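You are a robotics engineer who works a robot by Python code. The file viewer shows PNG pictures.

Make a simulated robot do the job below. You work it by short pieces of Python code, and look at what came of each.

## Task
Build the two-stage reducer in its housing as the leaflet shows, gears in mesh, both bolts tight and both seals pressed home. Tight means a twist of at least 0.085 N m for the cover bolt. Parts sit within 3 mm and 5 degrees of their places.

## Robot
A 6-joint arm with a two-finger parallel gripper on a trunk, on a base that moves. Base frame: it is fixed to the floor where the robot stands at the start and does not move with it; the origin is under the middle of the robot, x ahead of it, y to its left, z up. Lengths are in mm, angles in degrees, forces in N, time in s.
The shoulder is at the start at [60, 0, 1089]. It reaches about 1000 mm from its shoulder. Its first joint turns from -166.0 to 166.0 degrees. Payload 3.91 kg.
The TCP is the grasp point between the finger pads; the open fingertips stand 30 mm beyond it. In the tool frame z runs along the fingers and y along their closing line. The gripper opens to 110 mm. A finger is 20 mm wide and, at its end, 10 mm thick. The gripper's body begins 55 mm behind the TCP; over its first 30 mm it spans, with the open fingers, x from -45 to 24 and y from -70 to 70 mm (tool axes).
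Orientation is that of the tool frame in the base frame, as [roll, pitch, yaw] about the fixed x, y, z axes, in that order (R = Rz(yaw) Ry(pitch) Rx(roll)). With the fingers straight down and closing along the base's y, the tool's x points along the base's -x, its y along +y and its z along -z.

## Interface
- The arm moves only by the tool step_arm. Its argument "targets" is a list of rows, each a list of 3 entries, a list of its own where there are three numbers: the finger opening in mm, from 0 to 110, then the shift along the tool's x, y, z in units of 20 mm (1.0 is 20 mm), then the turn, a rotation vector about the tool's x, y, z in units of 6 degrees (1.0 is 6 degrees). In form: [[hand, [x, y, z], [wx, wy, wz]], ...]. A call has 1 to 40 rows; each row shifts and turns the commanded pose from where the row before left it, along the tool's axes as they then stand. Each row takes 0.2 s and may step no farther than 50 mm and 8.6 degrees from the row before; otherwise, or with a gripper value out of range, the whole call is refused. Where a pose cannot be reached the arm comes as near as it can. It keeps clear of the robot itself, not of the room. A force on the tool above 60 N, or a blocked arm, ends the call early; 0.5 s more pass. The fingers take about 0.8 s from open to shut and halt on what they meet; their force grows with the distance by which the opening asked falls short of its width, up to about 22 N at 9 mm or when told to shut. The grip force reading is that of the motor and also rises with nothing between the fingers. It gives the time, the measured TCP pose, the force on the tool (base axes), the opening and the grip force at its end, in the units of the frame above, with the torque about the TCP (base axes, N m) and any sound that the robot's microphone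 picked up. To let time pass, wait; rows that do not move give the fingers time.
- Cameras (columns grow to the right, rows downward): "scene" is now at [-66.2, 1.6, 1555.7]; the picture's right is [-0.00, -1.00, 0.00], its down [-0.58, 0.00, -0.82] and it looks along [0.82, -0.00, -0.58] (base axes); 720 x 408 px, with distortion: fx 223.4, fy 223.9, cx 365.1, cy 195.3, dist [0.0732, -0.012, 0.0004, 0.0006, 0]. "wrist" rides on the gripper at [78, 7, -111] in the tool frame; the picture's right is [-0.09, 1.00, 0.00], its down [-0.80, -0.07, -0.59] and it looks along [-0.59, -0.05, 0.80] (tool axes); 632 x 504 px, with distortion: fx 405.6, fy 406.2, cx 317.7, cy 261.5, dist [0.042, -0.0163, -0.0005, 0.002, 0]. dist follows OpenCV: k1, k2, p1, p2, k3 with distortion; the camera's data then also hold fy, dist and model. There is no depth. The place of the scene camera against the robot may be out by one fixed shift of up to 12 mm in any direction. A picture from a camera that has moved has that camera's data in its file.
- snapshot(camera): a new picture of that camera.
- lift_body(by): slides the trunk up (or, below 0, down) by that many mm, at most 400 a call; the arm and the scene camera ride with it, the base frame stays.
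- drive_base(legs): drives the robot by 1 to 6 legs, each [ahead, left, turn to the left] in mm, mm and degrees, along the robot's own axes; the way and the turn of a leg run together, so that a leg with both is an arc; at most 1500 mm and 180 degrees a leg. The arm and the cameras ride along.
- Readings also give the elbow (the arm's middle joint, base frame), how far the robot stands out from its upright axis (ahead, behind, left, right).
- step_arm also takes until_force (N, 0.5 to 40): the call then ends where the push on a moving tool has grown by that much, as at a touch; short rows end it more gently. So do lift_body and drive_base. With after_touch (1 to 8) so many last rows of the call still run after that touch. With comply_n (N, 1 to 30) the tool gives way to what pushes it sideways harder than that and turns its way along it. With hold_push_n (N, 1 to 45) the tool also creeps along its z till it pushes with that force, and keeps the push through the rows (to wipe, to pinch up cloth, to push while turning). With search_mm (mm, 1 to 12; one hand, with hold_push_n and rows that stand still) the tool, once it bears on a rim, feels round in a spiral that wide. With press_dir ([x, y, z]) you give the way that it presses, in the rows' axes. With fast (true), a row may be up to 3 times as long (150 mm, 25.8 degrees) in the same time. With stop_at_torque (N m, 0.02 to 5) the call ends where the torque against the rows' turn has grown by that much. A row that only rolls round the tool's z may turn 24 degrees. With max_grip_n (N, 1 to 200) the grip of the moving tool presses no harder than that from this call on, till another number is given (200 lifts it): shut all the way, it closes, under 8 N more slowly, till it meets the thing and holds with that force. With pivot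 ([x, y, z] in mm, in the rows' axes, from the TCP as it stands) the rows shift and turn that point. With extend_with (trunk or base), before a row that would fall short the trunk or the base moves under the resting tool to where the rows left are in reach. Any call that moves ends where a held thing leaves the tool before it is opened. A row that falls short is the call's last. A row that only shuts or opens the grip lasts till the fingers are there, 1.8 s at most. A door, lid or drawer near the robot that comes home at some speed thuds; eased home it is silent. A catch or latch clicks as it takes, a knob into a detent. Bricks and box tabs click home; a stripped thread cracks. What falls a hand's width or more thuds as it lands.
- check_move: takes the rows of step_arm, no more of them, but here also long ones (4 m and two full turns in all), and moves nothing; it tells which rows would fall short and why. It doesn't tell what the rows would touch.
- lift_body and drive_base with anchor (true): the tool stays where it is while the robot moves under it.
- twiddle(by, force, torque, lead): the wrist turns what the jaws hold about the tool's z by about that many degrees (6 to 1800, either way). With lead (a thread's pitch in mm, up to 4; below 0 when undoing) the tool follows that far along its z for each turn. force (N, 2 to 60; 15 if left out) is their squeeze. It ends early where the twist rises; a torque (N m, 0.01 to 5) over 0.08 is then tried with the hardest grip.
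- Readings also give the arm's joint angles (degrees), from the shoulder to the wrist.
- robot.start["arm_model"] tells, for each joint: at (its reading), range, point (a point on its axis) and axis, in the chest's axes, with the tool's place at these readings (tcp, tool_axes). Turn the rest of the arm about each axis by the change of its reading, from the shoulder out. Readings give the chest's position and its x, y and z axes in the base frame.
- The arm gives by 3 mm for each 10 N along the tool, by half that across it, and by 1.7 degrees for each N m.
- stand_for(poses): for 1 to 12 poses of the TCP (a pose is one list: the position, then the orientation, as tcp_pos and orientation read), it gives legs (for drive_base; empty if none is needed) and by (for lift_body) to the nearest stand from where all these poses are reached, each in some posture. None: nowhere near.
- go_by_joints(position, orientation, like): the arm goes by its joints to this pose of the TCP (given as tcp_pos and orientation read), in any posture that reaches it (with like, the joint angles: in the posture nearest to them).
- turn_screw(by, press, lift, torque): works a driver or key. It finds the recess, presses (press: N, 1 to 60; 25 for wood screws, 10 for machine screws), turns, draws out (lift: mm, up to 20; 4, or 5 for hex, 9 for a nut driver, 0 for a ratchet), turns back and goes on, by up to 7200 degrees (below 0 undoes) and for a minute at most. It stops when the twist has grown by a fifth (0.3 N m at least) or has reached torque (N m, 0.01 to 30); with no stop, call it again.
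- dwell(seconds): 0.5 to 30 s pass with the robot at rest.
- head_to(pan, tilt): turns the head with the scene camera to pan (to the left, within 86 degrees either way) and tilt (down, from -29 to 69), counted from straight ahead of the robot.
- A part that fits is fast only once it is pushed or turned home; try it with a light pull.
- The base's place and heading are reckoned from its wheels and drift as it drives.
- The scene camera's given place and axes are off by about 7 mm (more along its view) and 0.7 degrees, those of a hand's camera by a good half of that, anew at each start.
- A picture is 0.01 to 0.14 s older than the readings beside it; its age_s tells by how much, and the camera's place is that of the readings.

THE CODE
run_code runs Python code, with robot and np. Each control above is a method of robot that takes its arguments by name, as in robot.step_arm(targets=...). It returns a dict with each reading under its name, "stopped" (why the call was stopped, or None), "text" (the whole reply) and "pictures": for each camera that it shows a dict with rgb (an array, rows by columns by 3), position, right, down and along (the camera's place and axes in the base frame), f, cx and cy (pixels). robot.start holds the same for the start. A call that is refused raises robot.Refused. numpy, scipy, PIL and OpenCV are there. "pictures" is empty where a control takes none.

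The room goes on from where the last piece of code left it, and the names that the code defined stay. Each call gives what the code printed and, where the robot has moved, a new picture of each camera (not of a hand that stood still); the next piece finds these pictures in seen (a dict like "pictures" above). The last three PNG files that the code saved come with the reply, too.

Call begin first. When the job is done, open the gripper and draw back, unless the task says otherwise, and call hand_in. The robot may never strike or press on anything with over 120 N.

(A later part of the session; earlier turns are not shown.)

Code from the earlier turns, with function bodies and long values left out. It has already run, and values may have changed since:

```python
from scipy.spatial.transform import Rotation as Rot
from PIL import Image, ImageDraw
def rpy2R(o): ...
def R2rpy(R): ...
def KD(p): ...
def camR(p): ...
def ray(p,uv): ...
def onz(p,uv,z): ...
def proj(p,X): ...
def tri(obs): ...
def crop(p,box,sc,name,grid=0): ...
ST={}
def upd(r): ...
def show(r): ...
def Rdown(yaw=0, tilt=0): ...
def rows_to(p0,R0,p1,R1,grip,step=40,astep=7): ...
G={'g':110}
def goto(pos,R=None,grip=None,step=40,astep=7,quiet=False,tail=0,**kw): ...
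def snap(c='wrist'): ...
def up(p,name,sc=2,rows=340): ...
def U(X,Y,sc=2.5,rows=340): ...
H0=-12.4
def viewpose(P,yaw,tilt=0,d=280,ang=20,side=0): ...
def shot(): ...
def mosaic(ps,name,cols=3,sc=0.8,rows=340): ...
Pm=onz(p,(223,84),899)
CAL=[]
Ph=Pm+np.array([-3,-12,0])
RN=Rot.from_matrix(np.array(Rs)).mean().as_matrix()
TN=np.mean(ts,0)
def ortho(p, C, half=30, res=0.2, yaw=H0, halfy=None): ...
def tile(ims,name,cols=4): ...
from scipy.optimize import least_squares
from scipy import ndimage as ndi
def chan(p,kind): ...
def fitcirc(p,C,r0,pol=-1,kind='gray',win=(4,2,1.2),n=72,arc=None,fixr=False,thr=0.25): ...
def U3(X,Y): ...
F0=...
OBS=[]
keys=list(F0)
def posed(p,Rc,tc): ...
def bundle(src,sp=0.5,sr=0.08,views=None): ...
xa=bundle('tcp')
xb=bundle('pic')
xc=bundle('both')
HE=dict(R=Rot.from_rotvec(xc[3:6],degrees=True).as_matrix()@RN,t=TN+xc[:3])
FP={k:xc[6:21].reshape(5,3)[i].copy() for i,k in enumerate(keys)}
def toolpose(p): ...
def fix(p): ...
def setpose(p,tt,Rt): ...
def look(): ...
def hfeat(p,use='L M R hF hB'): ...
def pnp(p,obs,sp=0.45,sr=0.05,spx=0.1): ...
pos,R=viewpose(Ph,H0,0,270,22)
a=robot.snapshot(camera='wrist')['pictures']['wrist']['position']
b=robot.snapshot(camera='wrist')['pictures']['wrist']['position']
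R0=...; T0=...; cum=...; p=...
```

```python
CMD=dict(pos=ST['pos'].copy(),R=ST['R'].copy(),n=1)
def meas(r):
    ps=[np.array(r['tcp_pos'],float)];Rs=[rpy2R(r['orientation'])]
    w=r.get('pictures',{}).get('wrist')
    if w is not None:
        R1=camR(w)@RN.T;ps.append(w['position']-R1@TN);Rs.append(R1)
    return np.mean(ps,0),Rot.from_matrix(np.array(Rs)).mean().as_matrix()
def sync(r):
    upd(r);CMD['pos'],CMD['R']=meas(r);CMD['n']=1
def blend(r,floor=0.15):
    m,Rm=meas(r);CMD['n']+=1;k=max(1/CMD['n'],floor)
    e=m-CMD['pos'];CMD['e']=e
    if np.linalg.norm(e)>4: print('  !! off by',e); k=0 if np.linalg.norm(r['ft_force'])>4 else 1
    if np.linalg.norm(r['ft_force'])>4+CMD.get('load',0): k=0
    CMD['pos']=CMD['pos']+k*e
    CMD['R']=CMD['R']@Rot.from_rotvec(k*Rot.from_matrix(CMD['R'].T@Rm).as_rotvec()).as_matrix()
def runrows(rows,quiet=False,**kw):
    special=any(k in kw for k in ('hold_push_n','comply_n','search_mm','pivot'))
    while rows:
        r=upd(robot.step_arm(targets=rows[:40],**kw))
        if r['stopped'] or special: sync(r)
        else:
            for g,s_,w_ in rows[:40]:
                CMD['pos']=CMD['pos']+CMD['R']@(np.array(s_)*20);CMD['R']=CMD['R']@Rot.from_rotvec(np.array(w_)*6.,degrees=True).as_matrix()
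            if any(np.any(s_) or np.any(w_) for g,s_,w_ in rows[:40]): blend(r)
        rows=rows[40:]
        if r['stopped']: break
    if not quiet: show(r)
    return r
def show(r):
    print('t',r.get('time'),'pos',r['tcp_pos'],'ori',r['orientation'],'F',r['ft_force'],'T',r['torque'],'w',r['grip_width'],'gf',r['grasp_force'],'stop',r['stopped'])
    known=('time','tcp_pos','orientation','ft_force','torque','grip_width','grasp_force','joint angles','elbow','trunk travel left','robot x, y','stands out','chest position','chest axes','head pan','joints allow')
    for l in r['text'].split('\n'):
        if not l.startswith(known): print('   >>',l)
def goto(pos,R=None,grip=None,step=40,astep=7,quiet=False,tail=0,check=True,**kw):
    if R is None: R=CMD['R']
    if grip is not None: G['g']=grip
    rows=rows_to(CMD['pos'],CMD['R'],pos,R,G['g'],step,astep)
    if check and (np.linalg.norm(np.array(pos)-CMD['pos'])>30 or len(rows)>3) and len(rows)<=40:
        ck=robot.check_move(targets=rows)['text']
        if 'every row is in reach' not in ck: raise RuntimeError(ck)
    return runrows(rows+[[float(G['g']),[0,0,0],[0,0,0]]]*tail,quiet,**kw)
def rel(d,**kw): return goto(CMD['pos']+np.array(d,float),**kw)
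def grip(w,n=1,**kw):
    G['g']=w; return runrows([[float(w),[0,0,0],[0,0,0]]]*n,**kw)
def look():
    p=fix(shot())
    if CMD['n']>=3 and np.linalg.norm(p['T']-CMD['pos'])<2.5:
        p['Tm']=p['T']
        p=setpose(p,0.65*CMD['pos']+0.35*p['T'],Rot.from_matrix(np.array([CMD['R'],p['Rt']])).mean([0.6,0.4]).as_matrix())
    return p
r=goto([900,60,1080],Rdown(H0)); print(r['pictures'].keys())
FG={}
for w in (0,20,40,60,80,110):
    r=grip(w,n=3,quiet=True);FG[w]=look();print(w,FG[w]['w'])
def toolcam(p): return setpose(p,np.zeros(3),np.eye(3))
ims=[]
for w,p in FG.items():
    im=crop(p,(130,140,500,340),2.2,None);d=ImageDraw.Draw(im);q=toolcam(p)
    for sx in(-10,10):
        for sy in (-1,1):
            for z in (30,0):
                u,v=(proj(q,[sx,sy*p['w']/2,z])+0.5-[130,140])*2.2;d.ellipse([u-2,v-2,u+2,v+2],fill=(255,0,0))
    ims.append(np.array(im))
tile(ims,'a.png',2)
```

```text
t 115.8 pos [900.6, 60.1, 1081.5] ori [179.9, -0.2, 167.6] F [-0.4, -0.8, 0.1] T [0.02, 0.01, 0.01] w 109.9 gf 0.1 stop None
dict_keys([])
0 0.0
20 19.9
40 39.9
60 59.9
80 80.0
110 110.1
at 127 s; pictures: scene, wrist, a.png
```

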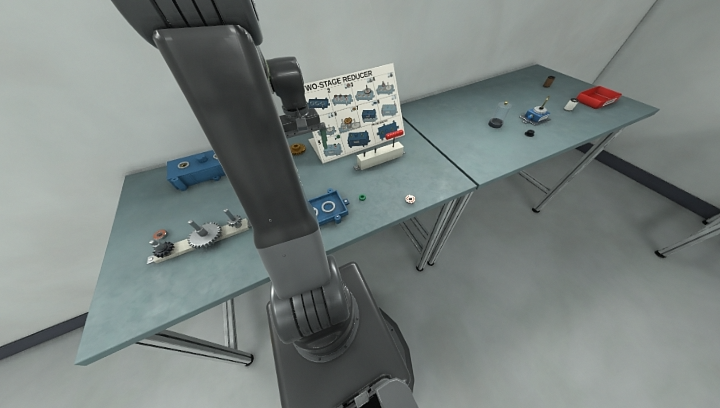

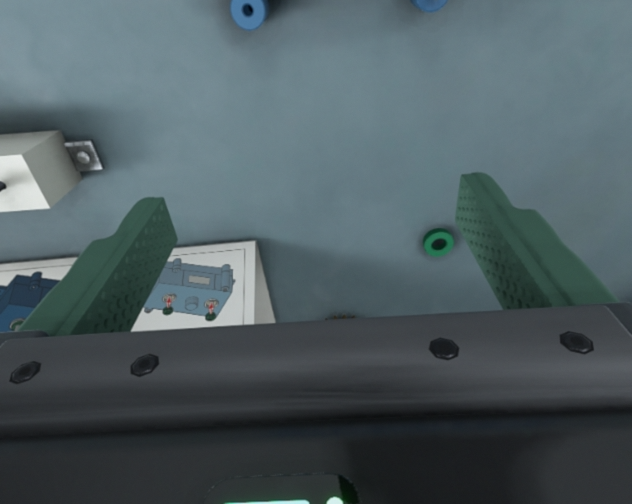

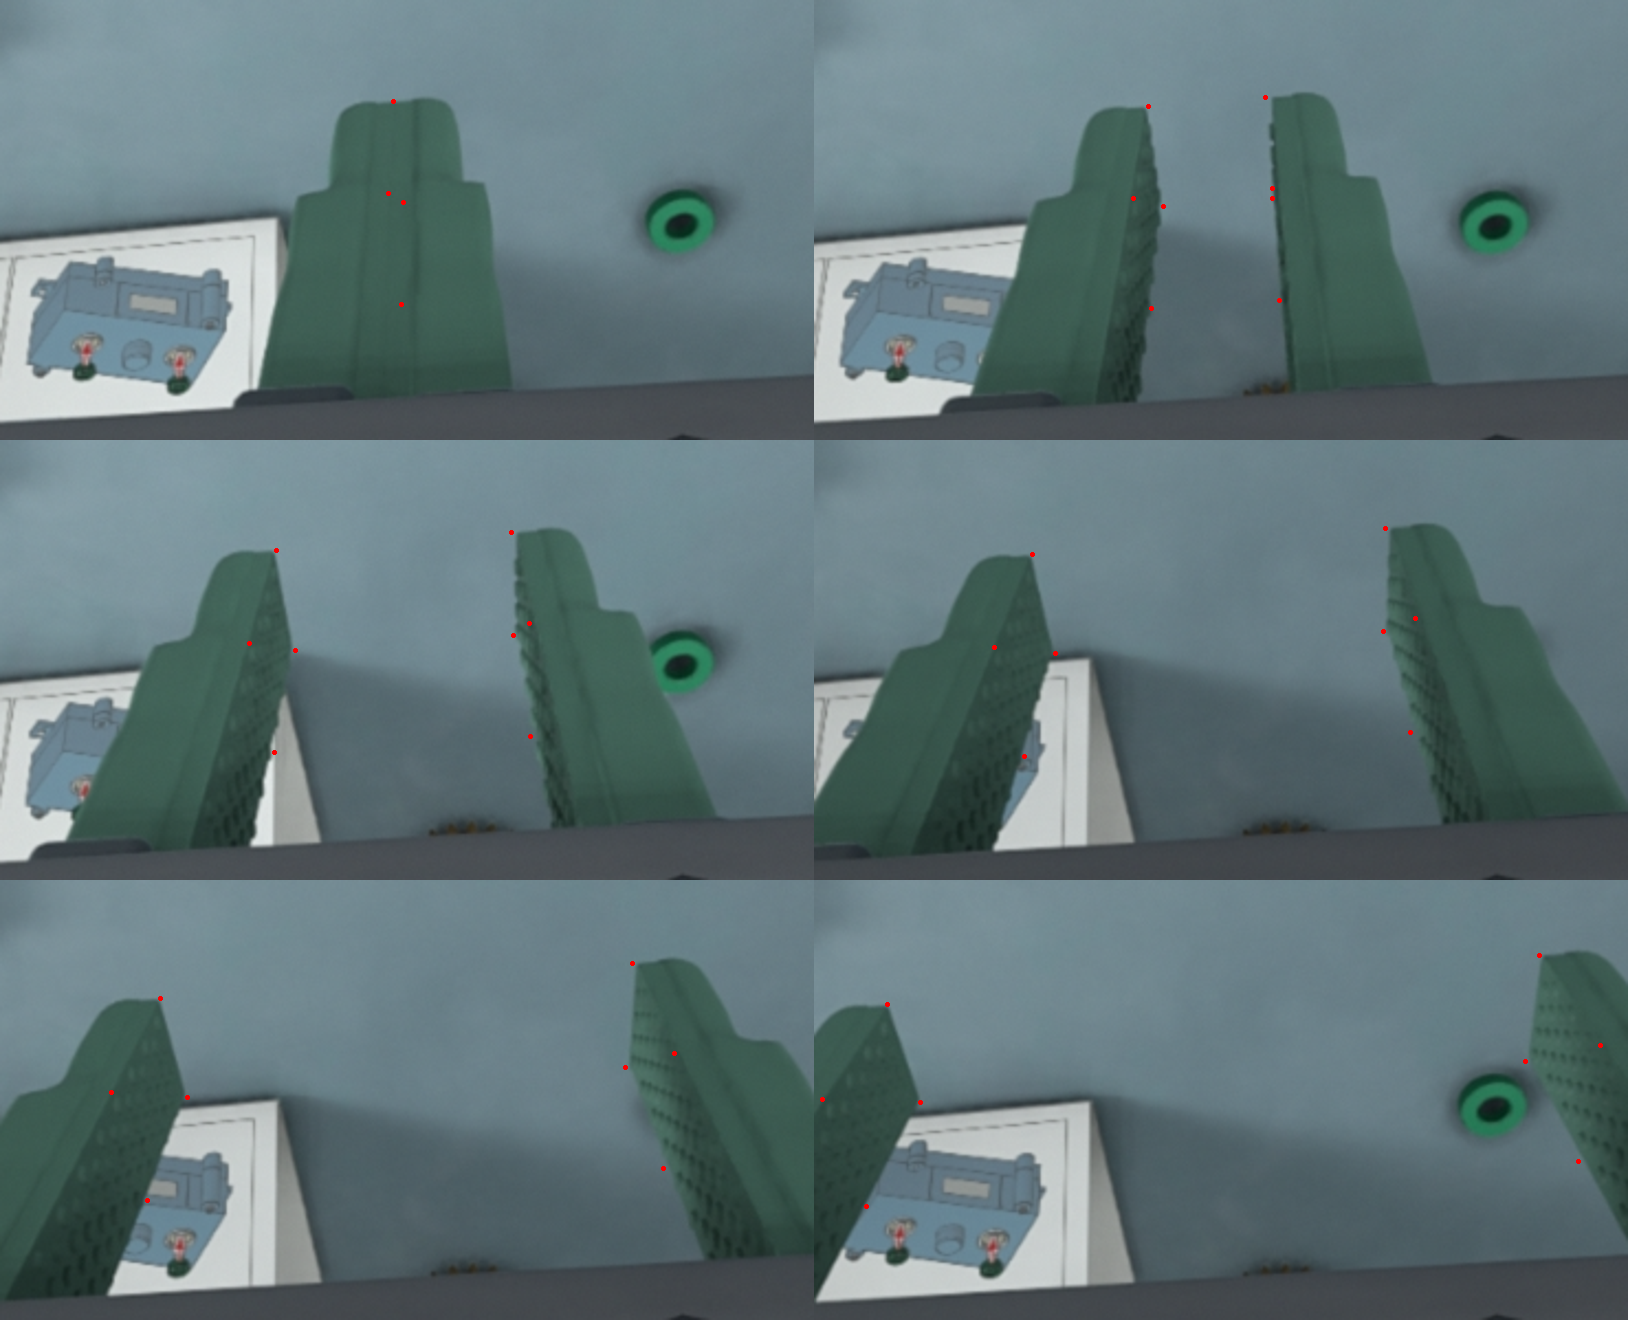

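```python
grip(0,quiet=True)
r=goto([905,60,930],Rdown(H0))
z0=CMD['pos'].copy()
r=goto([905,60,905],step=1.5,until_force=2.5)
r=upd(robot.dwell(seconds=1));show(r)
r=rel([0,0,30]); print(CMD)
```

```text
t 129.9 pos [905.3, 60.8, 930.4] ori [-179.7, 0.1, 167.6] F [-0.8, -0.2, 0.0] T [-0.02, 0.01, 0.01] w 0.0 gf 17.4 stop None
t 133.5 pos [906.0, 60.3, 910.1] ori [-179.7, 0.2, 167.6] F [-0.6, -0.3, -0.3] T [0.05, -0.01, -0.01] w 0.0 gf 17.1 stop stopped in row 16: the force on the tool changed by as much as was asked; the commanded pose now lies on the row's line, as far along as the tool got
   >> stopped in row 16: the force on the tool changed by as much as was asked; the commanded pose now lies on the row's line, as far along as the tool got
t 134.5 pos [905.6, 59.9, 909.8] ori [-179.8, 0.2, 167.6] F [0.4, 1.0, 1.8] T [0.08, -0.02, -0.03] w 0.0 gf 16.7 stop None
   >> mean force: [0.3, 0.58, 0.97]
t 135.2 pos [904.8, 59.4, 940.1] ori [-179.7, 0.2, 167.6] F [1.1, 0.3, -0.1] T [0.02, 0.03, 0.03] w 0.0 gf 17.6 stop None
{'pos': array([905.4 ,  59.85, 940.1 ]), 'R': array([[-0.98,  0.21,  0.  ],
       [ 0.21,  0.98, -0.01],
       [-0.  , -0.01, -1.  ]]), 'n': 2, 'e': array([-1.2, -0.9,  0. ])}
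at 135 s; pictures: scene, wrist
```

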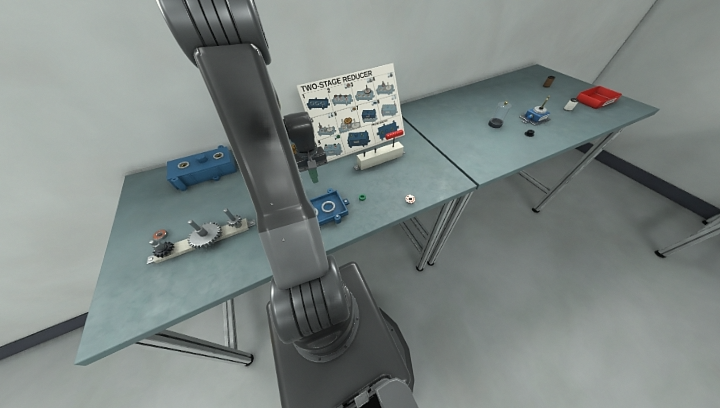

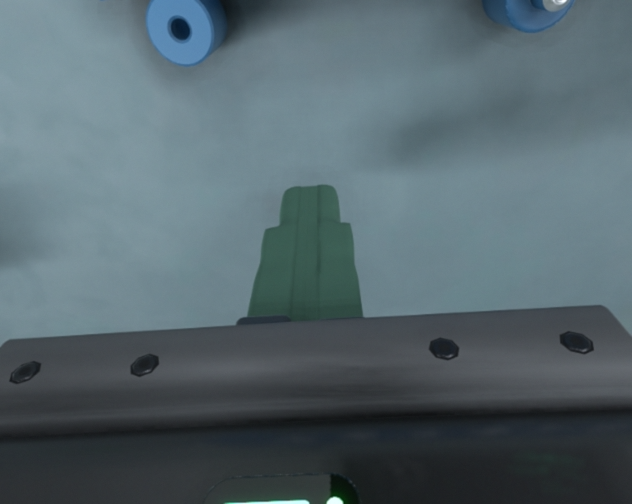

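```python
ZT=880.0
def runrows(rows,quiet=False,**kw):
    special=any(k in kw for k in ('hold_push_n','comply_n','search_mm','pivot','after_touch'))
    while rows:
        r=upd(robot.step_arm(targets=rows[:40],**kw))
        P=CMD['pos'].copy();R=CMD['R'].copy();path=[(P,R)]
        for g,s_,w_ in rows[:40]:
            P=P+R@(np.array(s_)*20);R=R@Rot.from_rotvec(np.array(w_)*6.,degrees=True).as_matrix();path.append((P,R))
        if special: sync(r)
        elif r['stopped']:
            m,Rm=meas(r);d=P-CMD['pos'];L=np.linalg.norm(d)
            if "on the row's line" in r['stopped'] and L>0.5 and Rot.from_matrix(R.T@CMD['R']).magnitude()<0.02:
                d/=L;CMD['pos']=CMD['pos']+d*((m-CMD['pos'])@d);CMD['n']=min(CMD['n'],3)
            else: sync(r)
        else:
            CMD['pos'],CMD['R']=P,R
            if any(np.any(s_) or np.any(w_) for g,s_,w_ in rows[:40]): blend(r)
        rows=rows[40:]
        if r['stopped']: break
    if not quiet: show(r)
    return r
def show(r):
    st=r['stopped']
    print('t',r.get('time'),'pos',r['tcp_pos'],'ori',r['orientation'],'F',r['ft_force'],'T',r['torque'],'w',r['grip_width'],'gf',r['grasp_force'],'stop',st)
    known=('time','tcp_pos','orientation','ft_force','torque','grip_width','grasp_force','joint angles','elbow','trunk travel left','robot x, y','stands out','chest position','chest axes','head pan','joints allow')
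    for l in r['text'].split('\n'):
        if not l.startswith(known) and l!=st: print('   >>',l)
ZS=1050
def hop(pos,R,zs=None,**kw):
    zs=max(ZS if zs is None else zs,0)
    pos=np.array(pos,float)
    if np.linalg.norm(pos[:2]-CMD['pos'][:2])<25 and Rot.from_matrix(R.T@CMD['R']).magnitude()<0.1: return goto(pos,R,**kw)
    if CMD['pos'][2]<zs-1: goto([*CMD['pos'][:2],zs],quiet=True)
    if pos[2]<zs-1: goto([*pos[:2],zs],R,quiet=True)
    return goto(pos,R,**kw)
def view(P,yaw,tilt=0,d=250,ang=22,side=0,zs=None):
    pos,R=viewpose(P,H0+yaw,tilt,d,ang,side); hop(pos,R,zs,quiet=True); return look()
goto([*CMD['pos'][:2],1050],grip=110,quiet=True)
V={}
V['bA']=[view([665,-170,891],y,0,220,24) for y in (0,-70)]
V['s2']=[view([750,-35,888],y,0,220,24) for y in (-70,0)]
V['rack']=[view([915,340,940],0,0,250,22),view([940,450,940],0,0,250,22),view([965,555,930],0,0,250,22)]
V['bC']=[view([1024,543,891],0,0,270,18)]
mosaic(V['bA']+V['s2']+V['rack']+V['bC'],'a.png',2,1.25)
```

```text
at 163 s; pictures: scene, wrist, a.png
```

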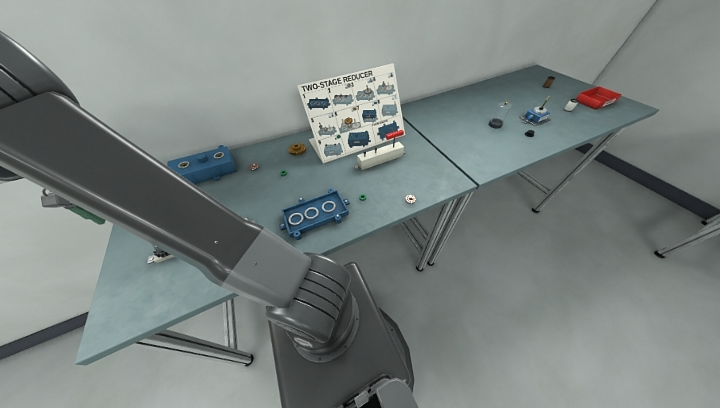

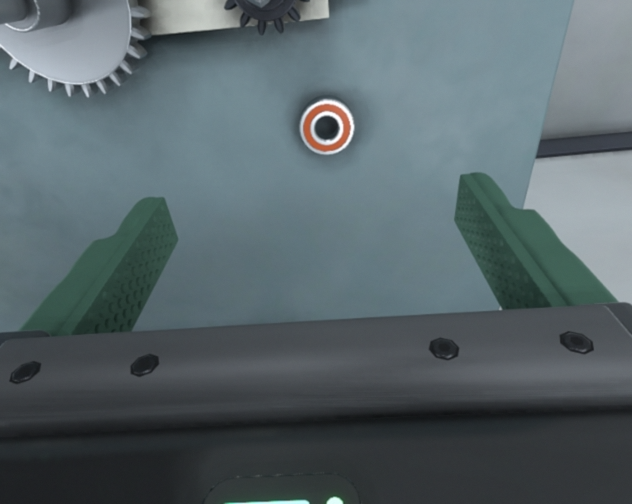

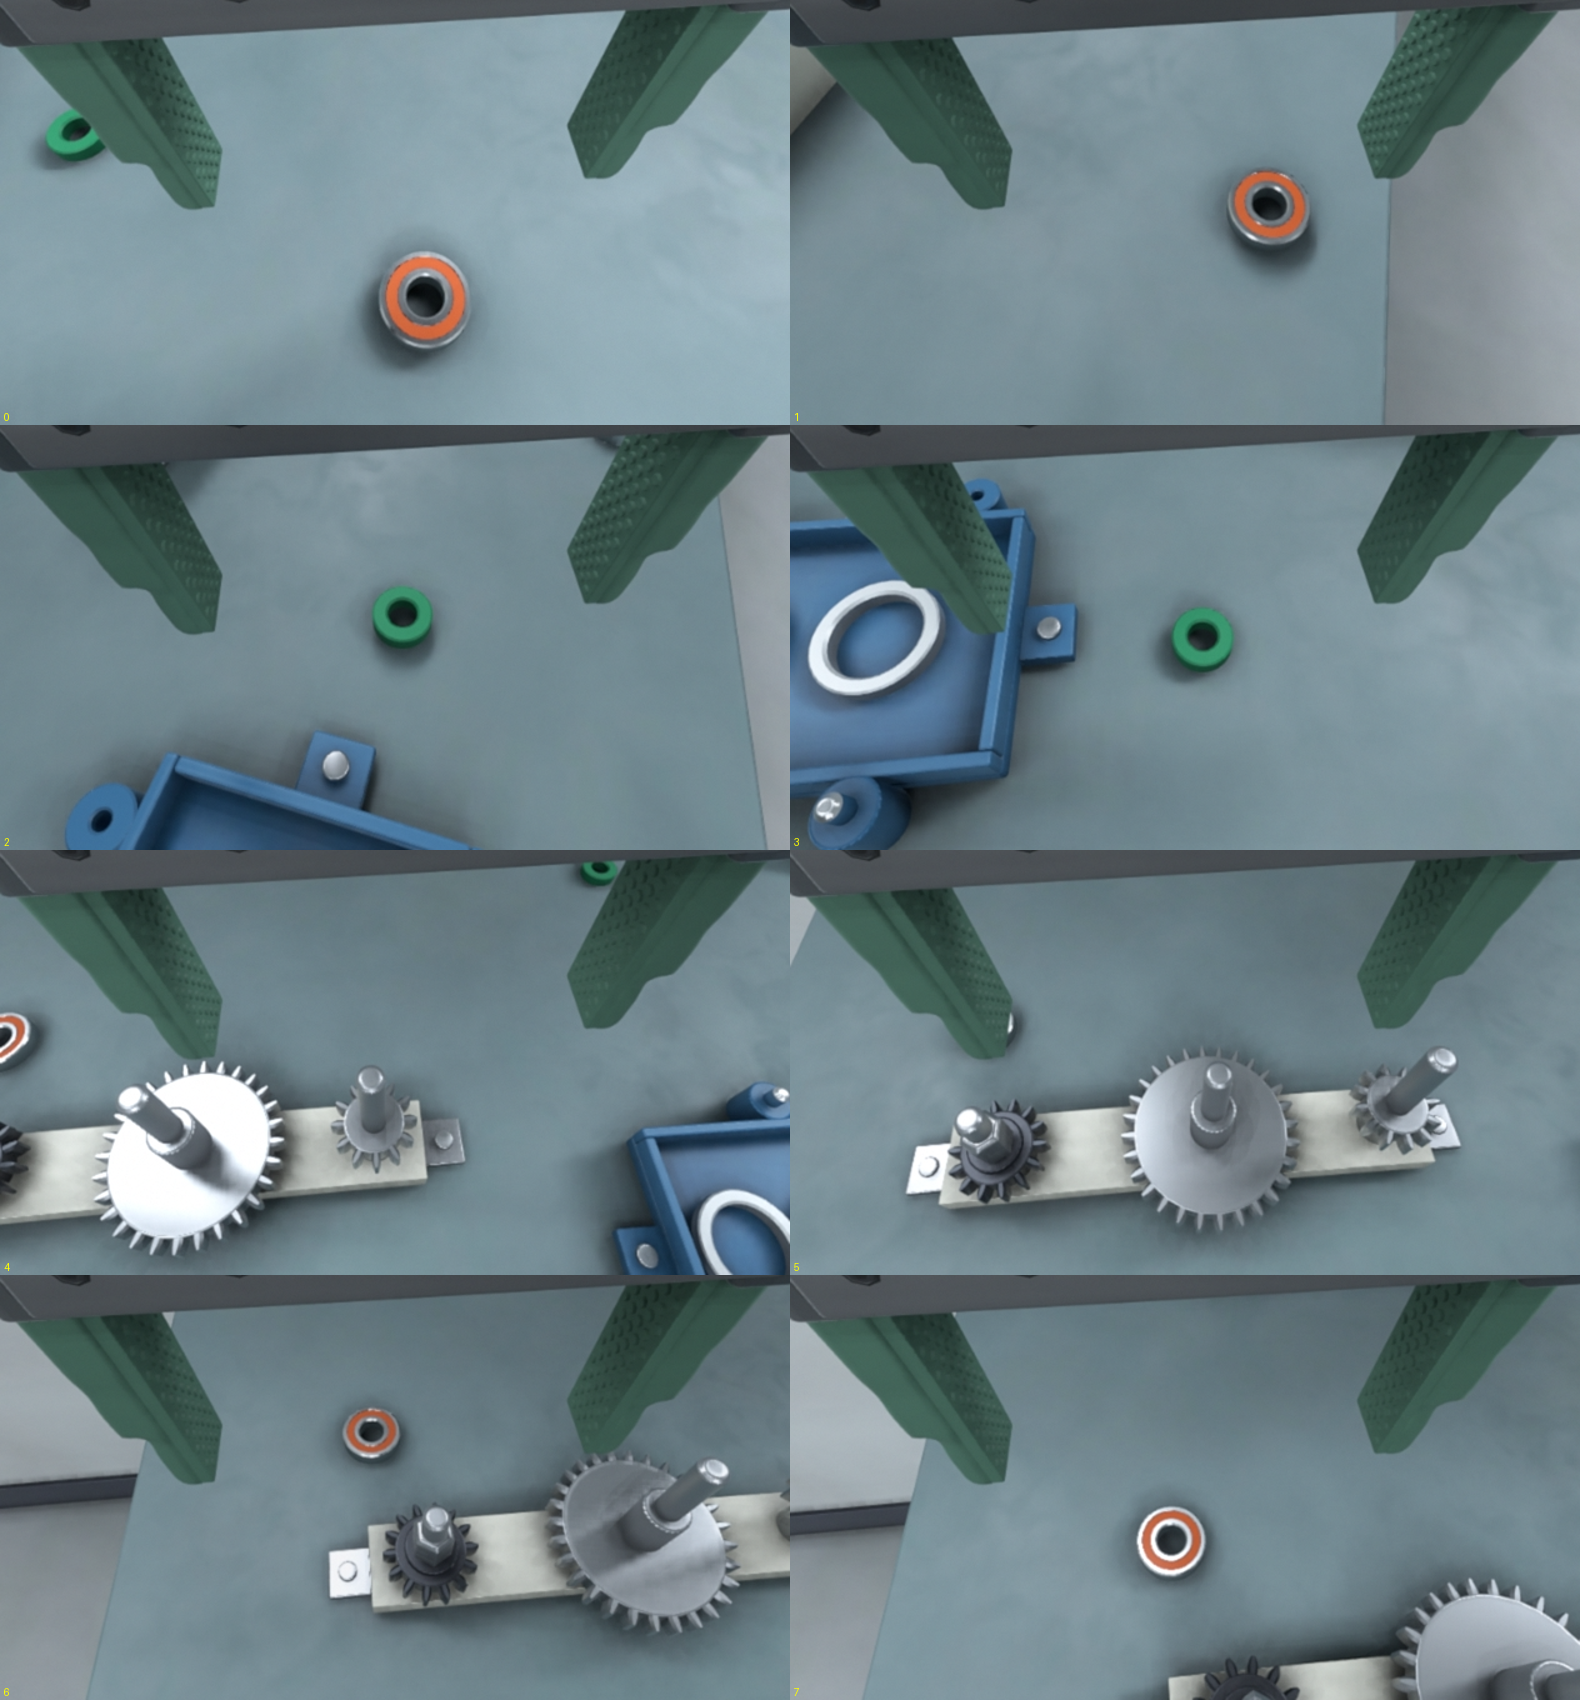

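```python
def MP(ps,X,Y,cols=2,sc=1.25,rows=340):
    w,h=int(632*sc),int(rows*sc);i=int(Y//h)*cols+int(X//w)
    return ps[i],np.array([632-(X%w)/sc-0.5,rows-(Y%h)/sc-0.5])
ps=V['bA']+V['s2']+V['rack']+V['bC']
def refine(ps_,X,r0,pol,kind,win=(3,1.5,1),it=2,**kw):
    for _ in range(it):
        ms=[fitcirc(p,X,r0,pol,kind,win,**kw) for p in ps_]
        X,res=tri([(p,m['uv']) for p,m in zip(ps_,ms)])
    return X,[(round(m['r'],2),round(m['inl'],2)) for m in ms],res
X,_=tri([MP(ps,425,297),MP(ps,1269,204)]);print(refine(V['bA'],X,15,-1,'orange'),refine(V['bA'],X,10,1,'orange'))
X,_=tri([MP(ps,402,613),MP(ps,1202,636)]);print(refine(V['s2'],X,6,1,'grn'),refine(V['s2'],X,12,-1,'grn'))
X,_=tri([MP(ps,371,1431),MP(ps,1171,1540)]);print(refine([ps[6],ps[7]],X,15,-1,'orange'))
print('in top',tri([MP(ps,371,1077),MP(ps,1442,1057)]))
print('out top',tri([MP(ps,131,1099),MP(ps,1218,1074),MP(ps,713,1470)]))
print('mid top',tri([MP(ps,969,1119),MP(ps,436,1517)]))
print('out gear',tri([MP(ps,188,1154),MP(ps,1212,1136),MP(ps,646,1538)]))
print('rack corner',tri([MP(ps,427,1178),MP(ps,1434,1160)]),tri([MP(ps,939,1203),MP(ps,372,1607)]))
Xa=refine(V['bA'],tri([MP(ps,425,297),MP(ps,1269,204)])[0],15,-1,'orange')[0]
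tile([ortho(p,Xa,25,0.1) for p in V['bA']],'a.png',2)
```

```text
(array([ 627.45, -172.79,  891.61]), [(np.float64(14.61), np.float64(1.0)), (np.float64(14.53), np.float64(1.0))], [array([-0.3,  0.6]), array([-0.4, -0.5])]) (array([ 627.48, -172.81,  891.61]), [(np.float64(10.37), np.float64(1.0)), (np.float64(10.34), np.float64(1.0))], [array([-0.3,  0.5]), array([-0.3, -0.4])])
(array([745.48, -43.75, 887.97]), [(np.float64(6.3), np.float64(0.89)), (np.float64(6.27), np.float64(0.94))], [array([0.1, 0.1]), array([ 0.1, -0.1])]) (array([745.5 , -43.8 , 887.74]), [(np.float64(12.8), np.float64(0.86)), (np.float64(12.74), np.float64(0.92))], [array([0. , 0.1]), array([ 0. , -0.1])])
(array([1027.28,  548.1 ,  886.99]), [(np.float64(14.67), np.float64(0.96)), (np.float64(14.74), np.float64(1.0))], [array([-0.,  0.]), array([ 0., -0.])])
in top (array([903.03, 351.08, 978.43]), [array([0. , 0.5]), array([-0.1, -0.5])])
out top (array([921.67, 439.48, 979.32]), [array([-0.2,  1.5]), array([ 0.2, -0.4]), array([-0.4, -1. ])])
mid top (array([944.73, 541.2 , 950.44]), [array([-0. ,  0.2]), array([-0. , -0.2])])
out gear (array([917.62, 439.9 , 911.75]), [array([-0.2, -0.2]), array([0.5, 0.7]), array([-0.4, -0.6])])
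rack corner (array([877.69, 331.35, 891.6 ]), [array([0.1, 0.8]), array([-0.2, -0.8])]) (array([931.56, 574.71, 891.44]), [array([ 0.1, -0.6]), array([0. , 0.6])])
at 163 s; pictures: a.png
```

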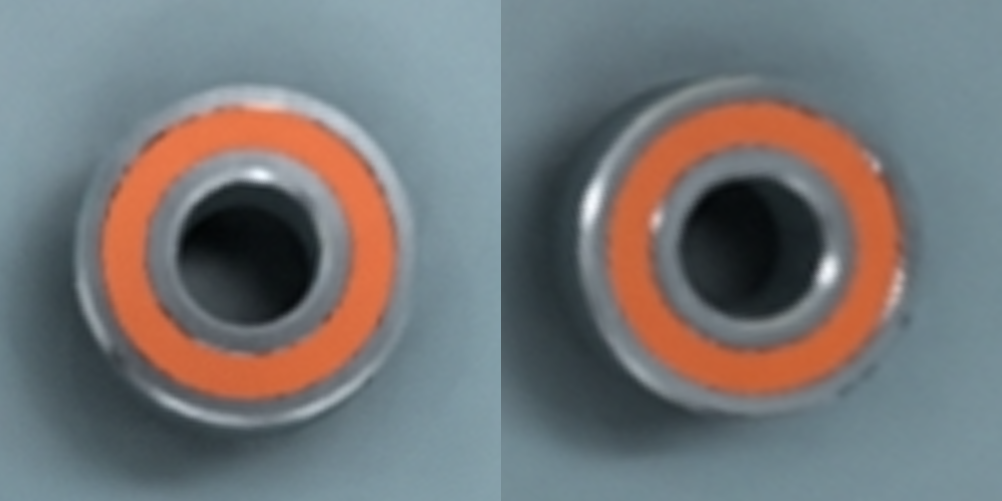

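```python
ax=FP['L']-FP['R'];HY=np.degrees(np.arctan2(ax[1],ax[0]))-90;print('housing yaw',HY,np.linalg.norm(FP['L']-FP['M']),np.linalg.norm(FP['R']-FP['M']))
def totool(p,X): return (np.array(X)-p['T'])@p['Rt']
def findbrg(p,X):
    m=fitcirc(p,X,14.6,-1,'orange',win=(3.5,1.5,1));m2=fitcirc(p,m['C'],10.35,1,'orange',win=(1.5,1))
    print('  brg',m['C'],round(m['r'],2),m['inl'],m2['C'],round(m2['r'],2),m2['inl'])
    return (m['C']+m2['C'])/2 if m['inl']>0.5 else m2['C']
G['g']=56
Rp=Rdown(HY-90)
hop([Xa[0],Xa[1],940],Rp)
p=look();X=findbrg(p,[Xa[0],Xa[1],891.5]);print(totool(p,X),CMD)
```

```text
housing yaw -12.374403754806067 53.84360121542556 62.86726167460236
t 171.1 pos [627.5, -173.8, 939.5] ori [-179.7, -0.2, 77.4] F [0.1, -0.1, -0.1] T [0.03, 0.0, -0.02] w 55.8 gf 0.1 stop None
  brg [ 627.74 -172.81  891.5 ] 14.49 1.0 [ 627.71 -172.86  891.5 ] 10.34 1.0
[ 0.48  0.52 48.27] {'pos': array([ 627.46, -172.94,  939.92]), 'R': array([[ 0.21,  0.98, -0.  ],
       [ 0.98, -0.21,  0.  ],
       [ 0.  , -0.  , -1.  ]]), 'n': 23, 'e': array([ 0.05, -1.01, -0.5 ])}
at 172 s; pictures: scene, wrist
```

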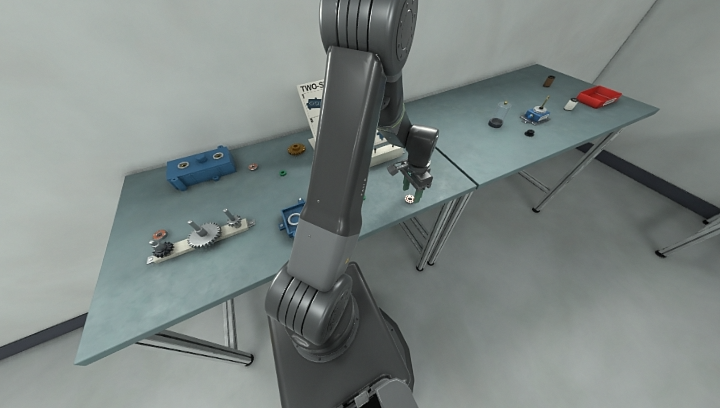

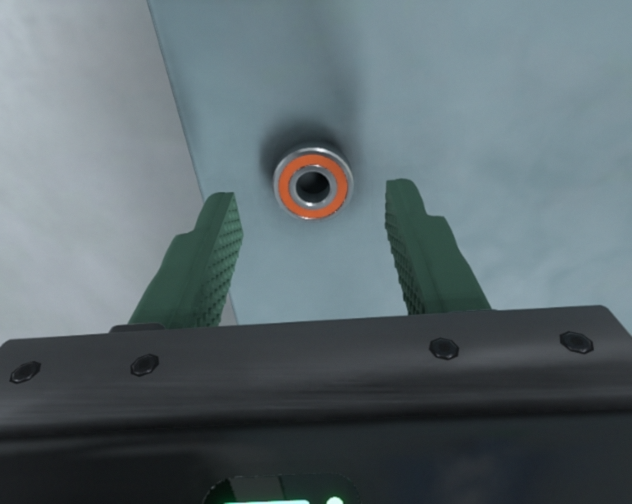

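```python
goto([X[0],X[1],915.5],Rp,step=8,until_force=5)
p=look();X=findbrg(p,X);print(totool(p,X))
grip(0)
p=look();X=findbrg(p,X);Xt=totool(p,X);print(Xt)
rel([0,0,40],step=15)
p=look();q=toolcam(p)
m=fitcirc(q,Xt,14.6,-1,'orange',win=(2,1));m2=fitcirc(q,Xt,10.35,1,'orange',win=(2,1));print(m,m2)
```

```text
t 173.2 pos [627.7, -173.6, 916.2] ori [-179.7, -0.2, 77.4] F [0.5, -0.1, -0.2] T [-0.01, 0.01, 0.01] w 55.8 gf 0.1 stop None
  brg [ 627.8  -171.84  891.5 ] 14.41 0.9861111111111112 [ 627.76 -171.86  891.5 ] 10.31 1.0
[ 1.15 -0.05 24.27]
t 174.9 pos [628.0, -173.3, 916.0] ori [-179.9, -0.2, 77.5] F [-1.4, 0.2, 1.9] T [-0.02, 0.0, 0.02] w 33.7 gf 21.9 stop None
   >> mean force: [-0.02, 0.28, 0.3]
  brg [ 628.33 -171.9   891.5 ] 14.42 1.0 [ 628.28 -171.97  891.5 ] 10.33 1.0
[ 1.18  0.37 24.3 ]
t 176.6 pos [628.0, -172.8, 956.0] ori [-179.9, -0.3, 77.5] F [-1.0, -0.4, -0.1] T [-0.01, 0.0, -0.01] w 33.7 gf 21.7 stop None
{'C': array([ 1.21,  0.35, 24.3 ]), 'r': np.float64(14.444670553418238), 'uv': array([311.04, 214.  ]), 'inl': np.float64(1.0), 'rms': np.float64(0.06995904231235302)} {'C': array([ 1.14,  0.35, 24.3 ]), 'r': np.float64(10.326322778657671), 'uv': array([311.07, 214.16]), 'inl': np.float64(1.0), 'rms': np.float64(0.05614384903655429)}
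at 177 s; pictures: scene, wrist
```

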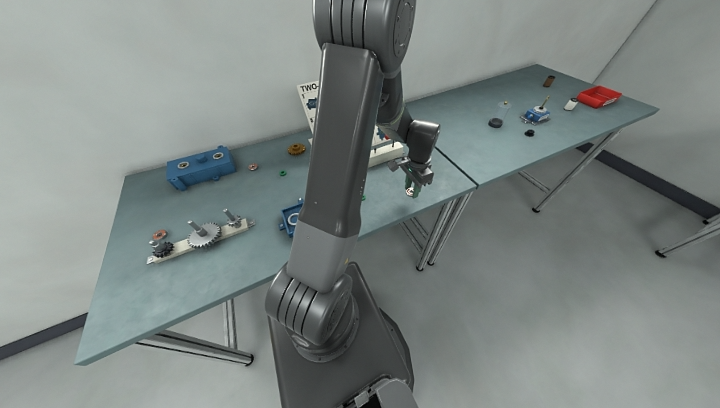

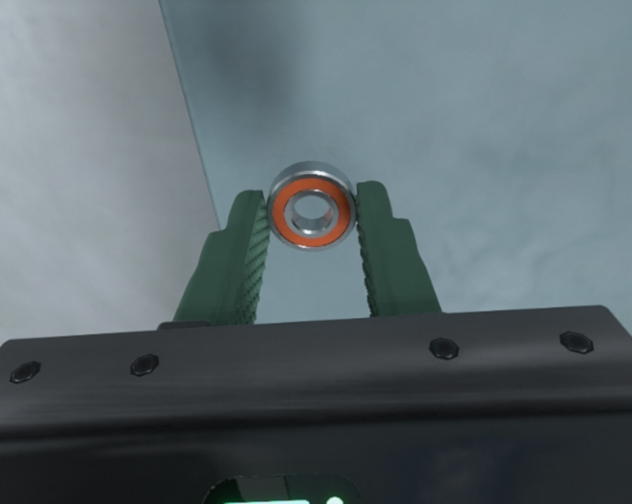

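```python
Xt=np.array([1.0,0.35,24.6])
def over(Xw,Xt,R,z): 
    P=np.array(Xw,float)-R@np.array([Xt[0],Xt[1],0]); P[2]=z; return P
hop(over(FP['R'],Xt,Rp,955),Rp,zs=1000)
p=look()
for k in 'LMR':
    m=fitcirc(p,FP[k],23.7,-1,'red',win=(2.5,1.5,1.2),fixr=True)
    if m: print(k,m['C']-FP[k],m['inl'],m['rms'])
m=fitcirc(toolcam(p),Xt,14.5,-1,'orange',win=(2,1));print(m)
up(p,'a.png',2.5)
```

```text
t 180.8 pos [782.8, 80.5, 955.7] ori [-179.9, -0.2, 77.5] F [0.6, -0.2, -0.7] T [0.01, -0.02, -0.01] w 33.7 gf 21.8 stop None
M [-0.45 -0.15  0.  ] 0.4722222222222222 0.14255621350642203
R [-0.34  0.34  0.  ] 0.5694444444444444 0.1772157581140926
{'C': array([ 1.03,  0.36, 24.6 ]), 'r': np.float64(14.468425275897609), 'uv': array([311.12, 214.02]), 'inl': np.float64(1.0), 'rms': np.float64(0.06229461472145095)}
at 181 s; pictures: scene, wrist, a.png
```

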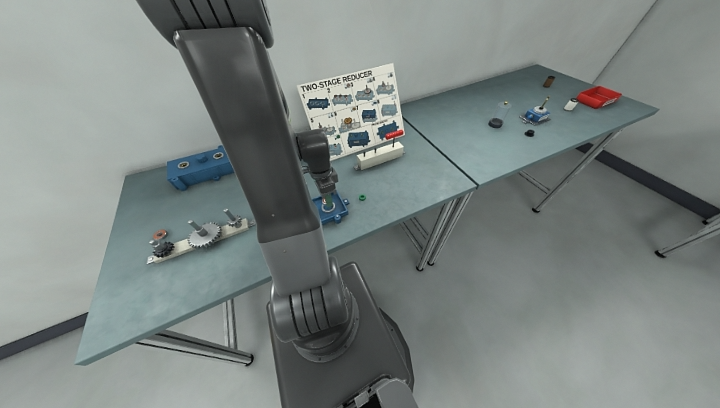

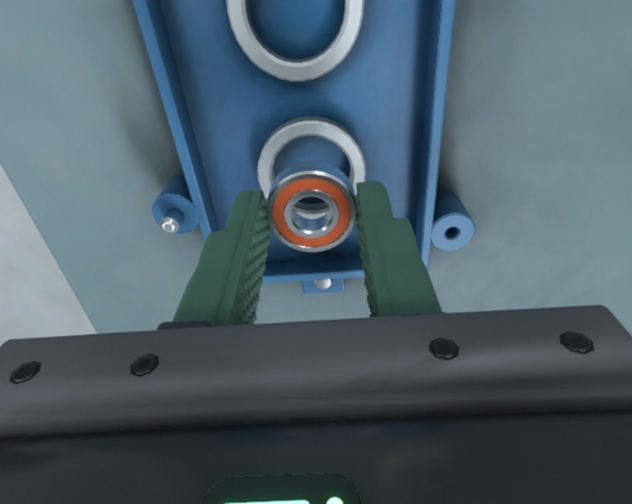

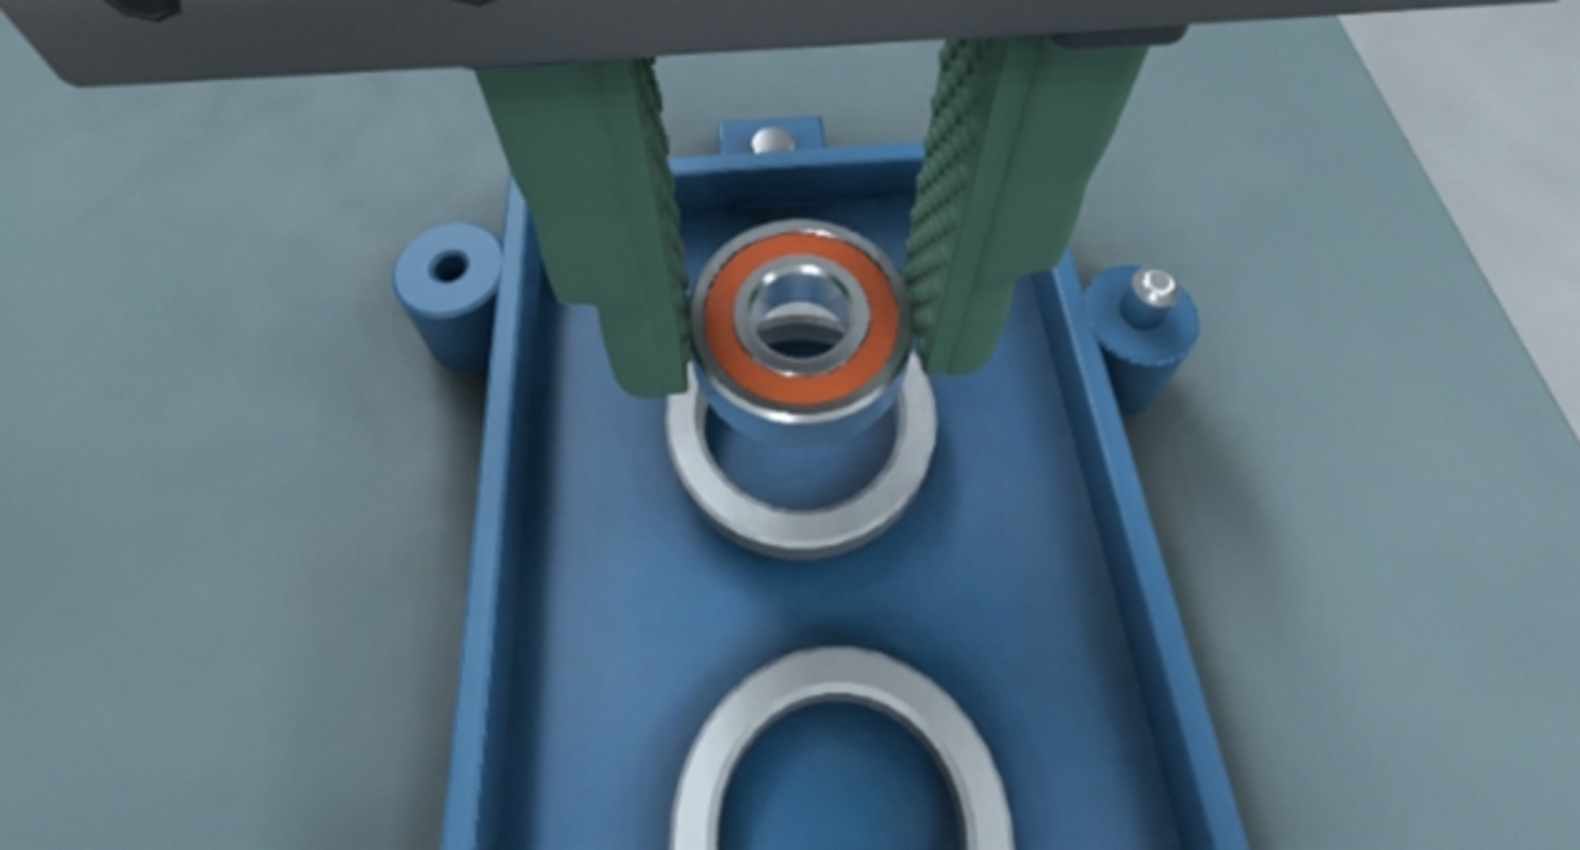

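```python
T=over(FP['R']+[-0.3,0.1,0],Xt,Rp,935)
goto(T,Rp,step=8,until_force=5)
r=goto([T[0],T[1],922],step=1.0,until_force=5)
r=upd(robot.dwell(seconds=0.6));show(r)
p=look();up(p,'a.png',2.5)
```

```text
t 182.4 pos [780.8, 80.9, 935.9] ori [-179.9, -0.2, 77.5] F [0.4, -0.2, 0.4] T [0.01, 0.02, 0.01] w 33.7 gf 22.4 stop None
t 184.2 pos [781.8, 78.7, 932.8] ori [-180.0, -0.3, 77.5] F [0.9, 1.8, -0.3] T [0.02, -0.04, -0.01] w 33.7 gf 21.3 stop stopped in row 7: the force on the tool changed by as much as was asked; the commanded pose now lies on the row's line, as far along as the tool got
t 184.8 pos [781.8, 78.7, 932.8] ori [-179.9, -0.3, 77.5] F [1.1, 1.1, 0.7] T [0.01, -0.05, 0.0] w 33.7 gf 22.2 stop None
   >> mean force: [1.21, 0.66, 0.6]
at 185 s; pictures: scene, wrist, a.png
```

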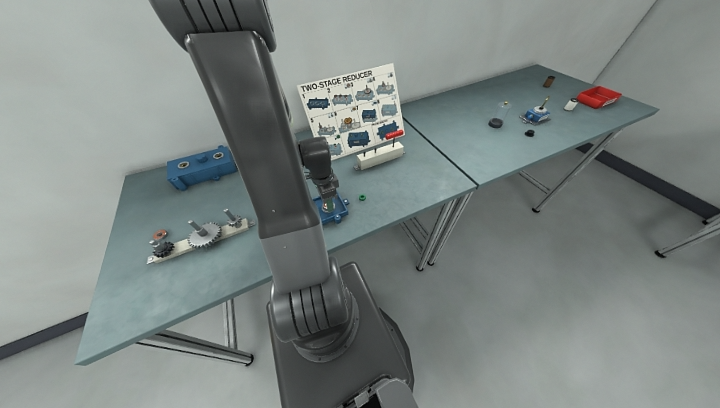

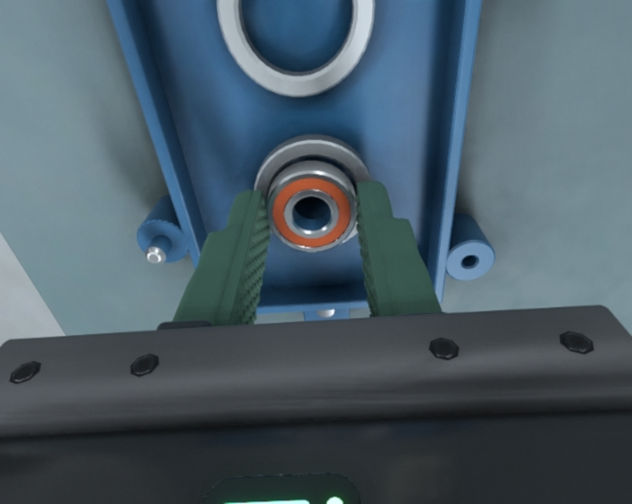

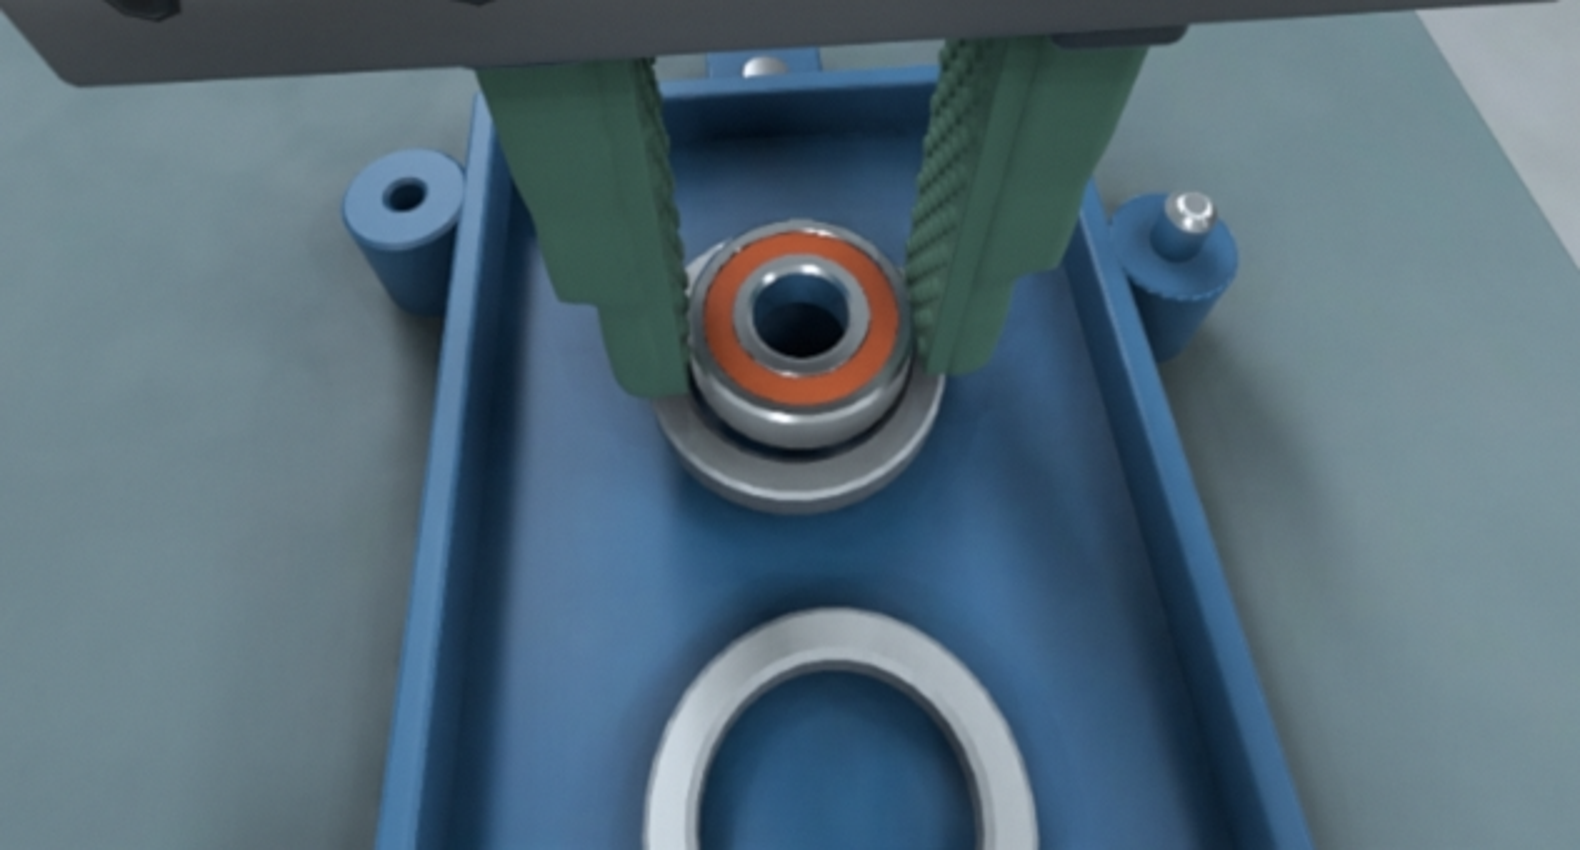

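```python
print(CMD,p['T'],p.get('Tm'))
obs=[]
for k in 'MR':
    m=fitcirc(p,FP[k],23.7,-1,'red',win=(2.5,1.5,1.2),fixr=True)
    if m: print(k,m['C']-FP[k],m['inl'],m['rms']);obs.append((FP[k],m['uv']))
m=fitcirc(p,FP['hB'],2.9,1,'blue',win=(2,1.2,1));print(m['C']-FP['hB'],m['r'],m['inl']);obs.append((FP['hB'],m['uv']))
q=pnp(p,obs);print(q['T'],q['T']+q['Rt']@Xt,FP['R'])
m=fitcirc(toolcam(p),Xt,14.5,-1,'orange',win=(2,1));print(m)
```

```text
{'pos': array([780.94,  80.47, 932.79]), 'R': array([[ 0.21,  0.98, -0.  ],
       [ 0.98, -0.21,  0.  ],
       [ 0.  , -0.  , -1.  ]]), 'n': 3, 'e': array([-0.16,  0.49,  0.9 ])} [780.75  80.2  932.63] [780.4   79.7  932.33]
M [ 0.02 -0.61  0.  ] 0.4722222222222222 0.1491126039241697
R [ 0.18 -0.19  0.  ] 0.4305555555555556 0.18761717946118728
[ 0.53 -1.06  0.  ] 3.5967495473440594 1.0
[780.62  80.75 932.09] [781.14  81.72 907.49] [781.82  81.21 895.32]
{'C': array([ 1.05,  0.36, 24.6 ]), 'r': np.float64(14.501788213950123), 'uv': array([311.13, 213.98]), 'inl': np.float64(1.0), 'rms': np.float64(0.0527227641703444)}
at 185 s; pictures: none, as the robot has not moved
```

```python
T=CMD['pos']+[0.8,0.5,0]
goto([T[0],T[1],935],Rp,quiet=True)
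r=goto([T[0],T[1],922],step=1.0,until_force=6)
r=upd(robot.dwell(seconds=0.6));show(r)
p=look();up(p,'a.png',2.5)
```

```text
t 188.8 pos [781.8, 81.6, 928.3] ori [-180.0, 0.0, 77.9] F [1.5, 0.0, -0.4] T [0.0, -0.03, -0.01] w 33.7 gf 21.8 stop stopped in row 11: the force on the tool changed by as much as was asked; the commanded pose now lies on the row's line, as far along as the tool got
t 189.4 pos [782.0, 81.3, 928.0] ori [-180.0, -0.1, 77.9] F [0.5, 3.2, 0.9] T [0.05, -0.06, -0.05] w 33.7 gf 22.3 stop None
   >> mean force: [0.62, 1.97, 0.45]
at 190 s; pictures: scene, wrist, a.png
```

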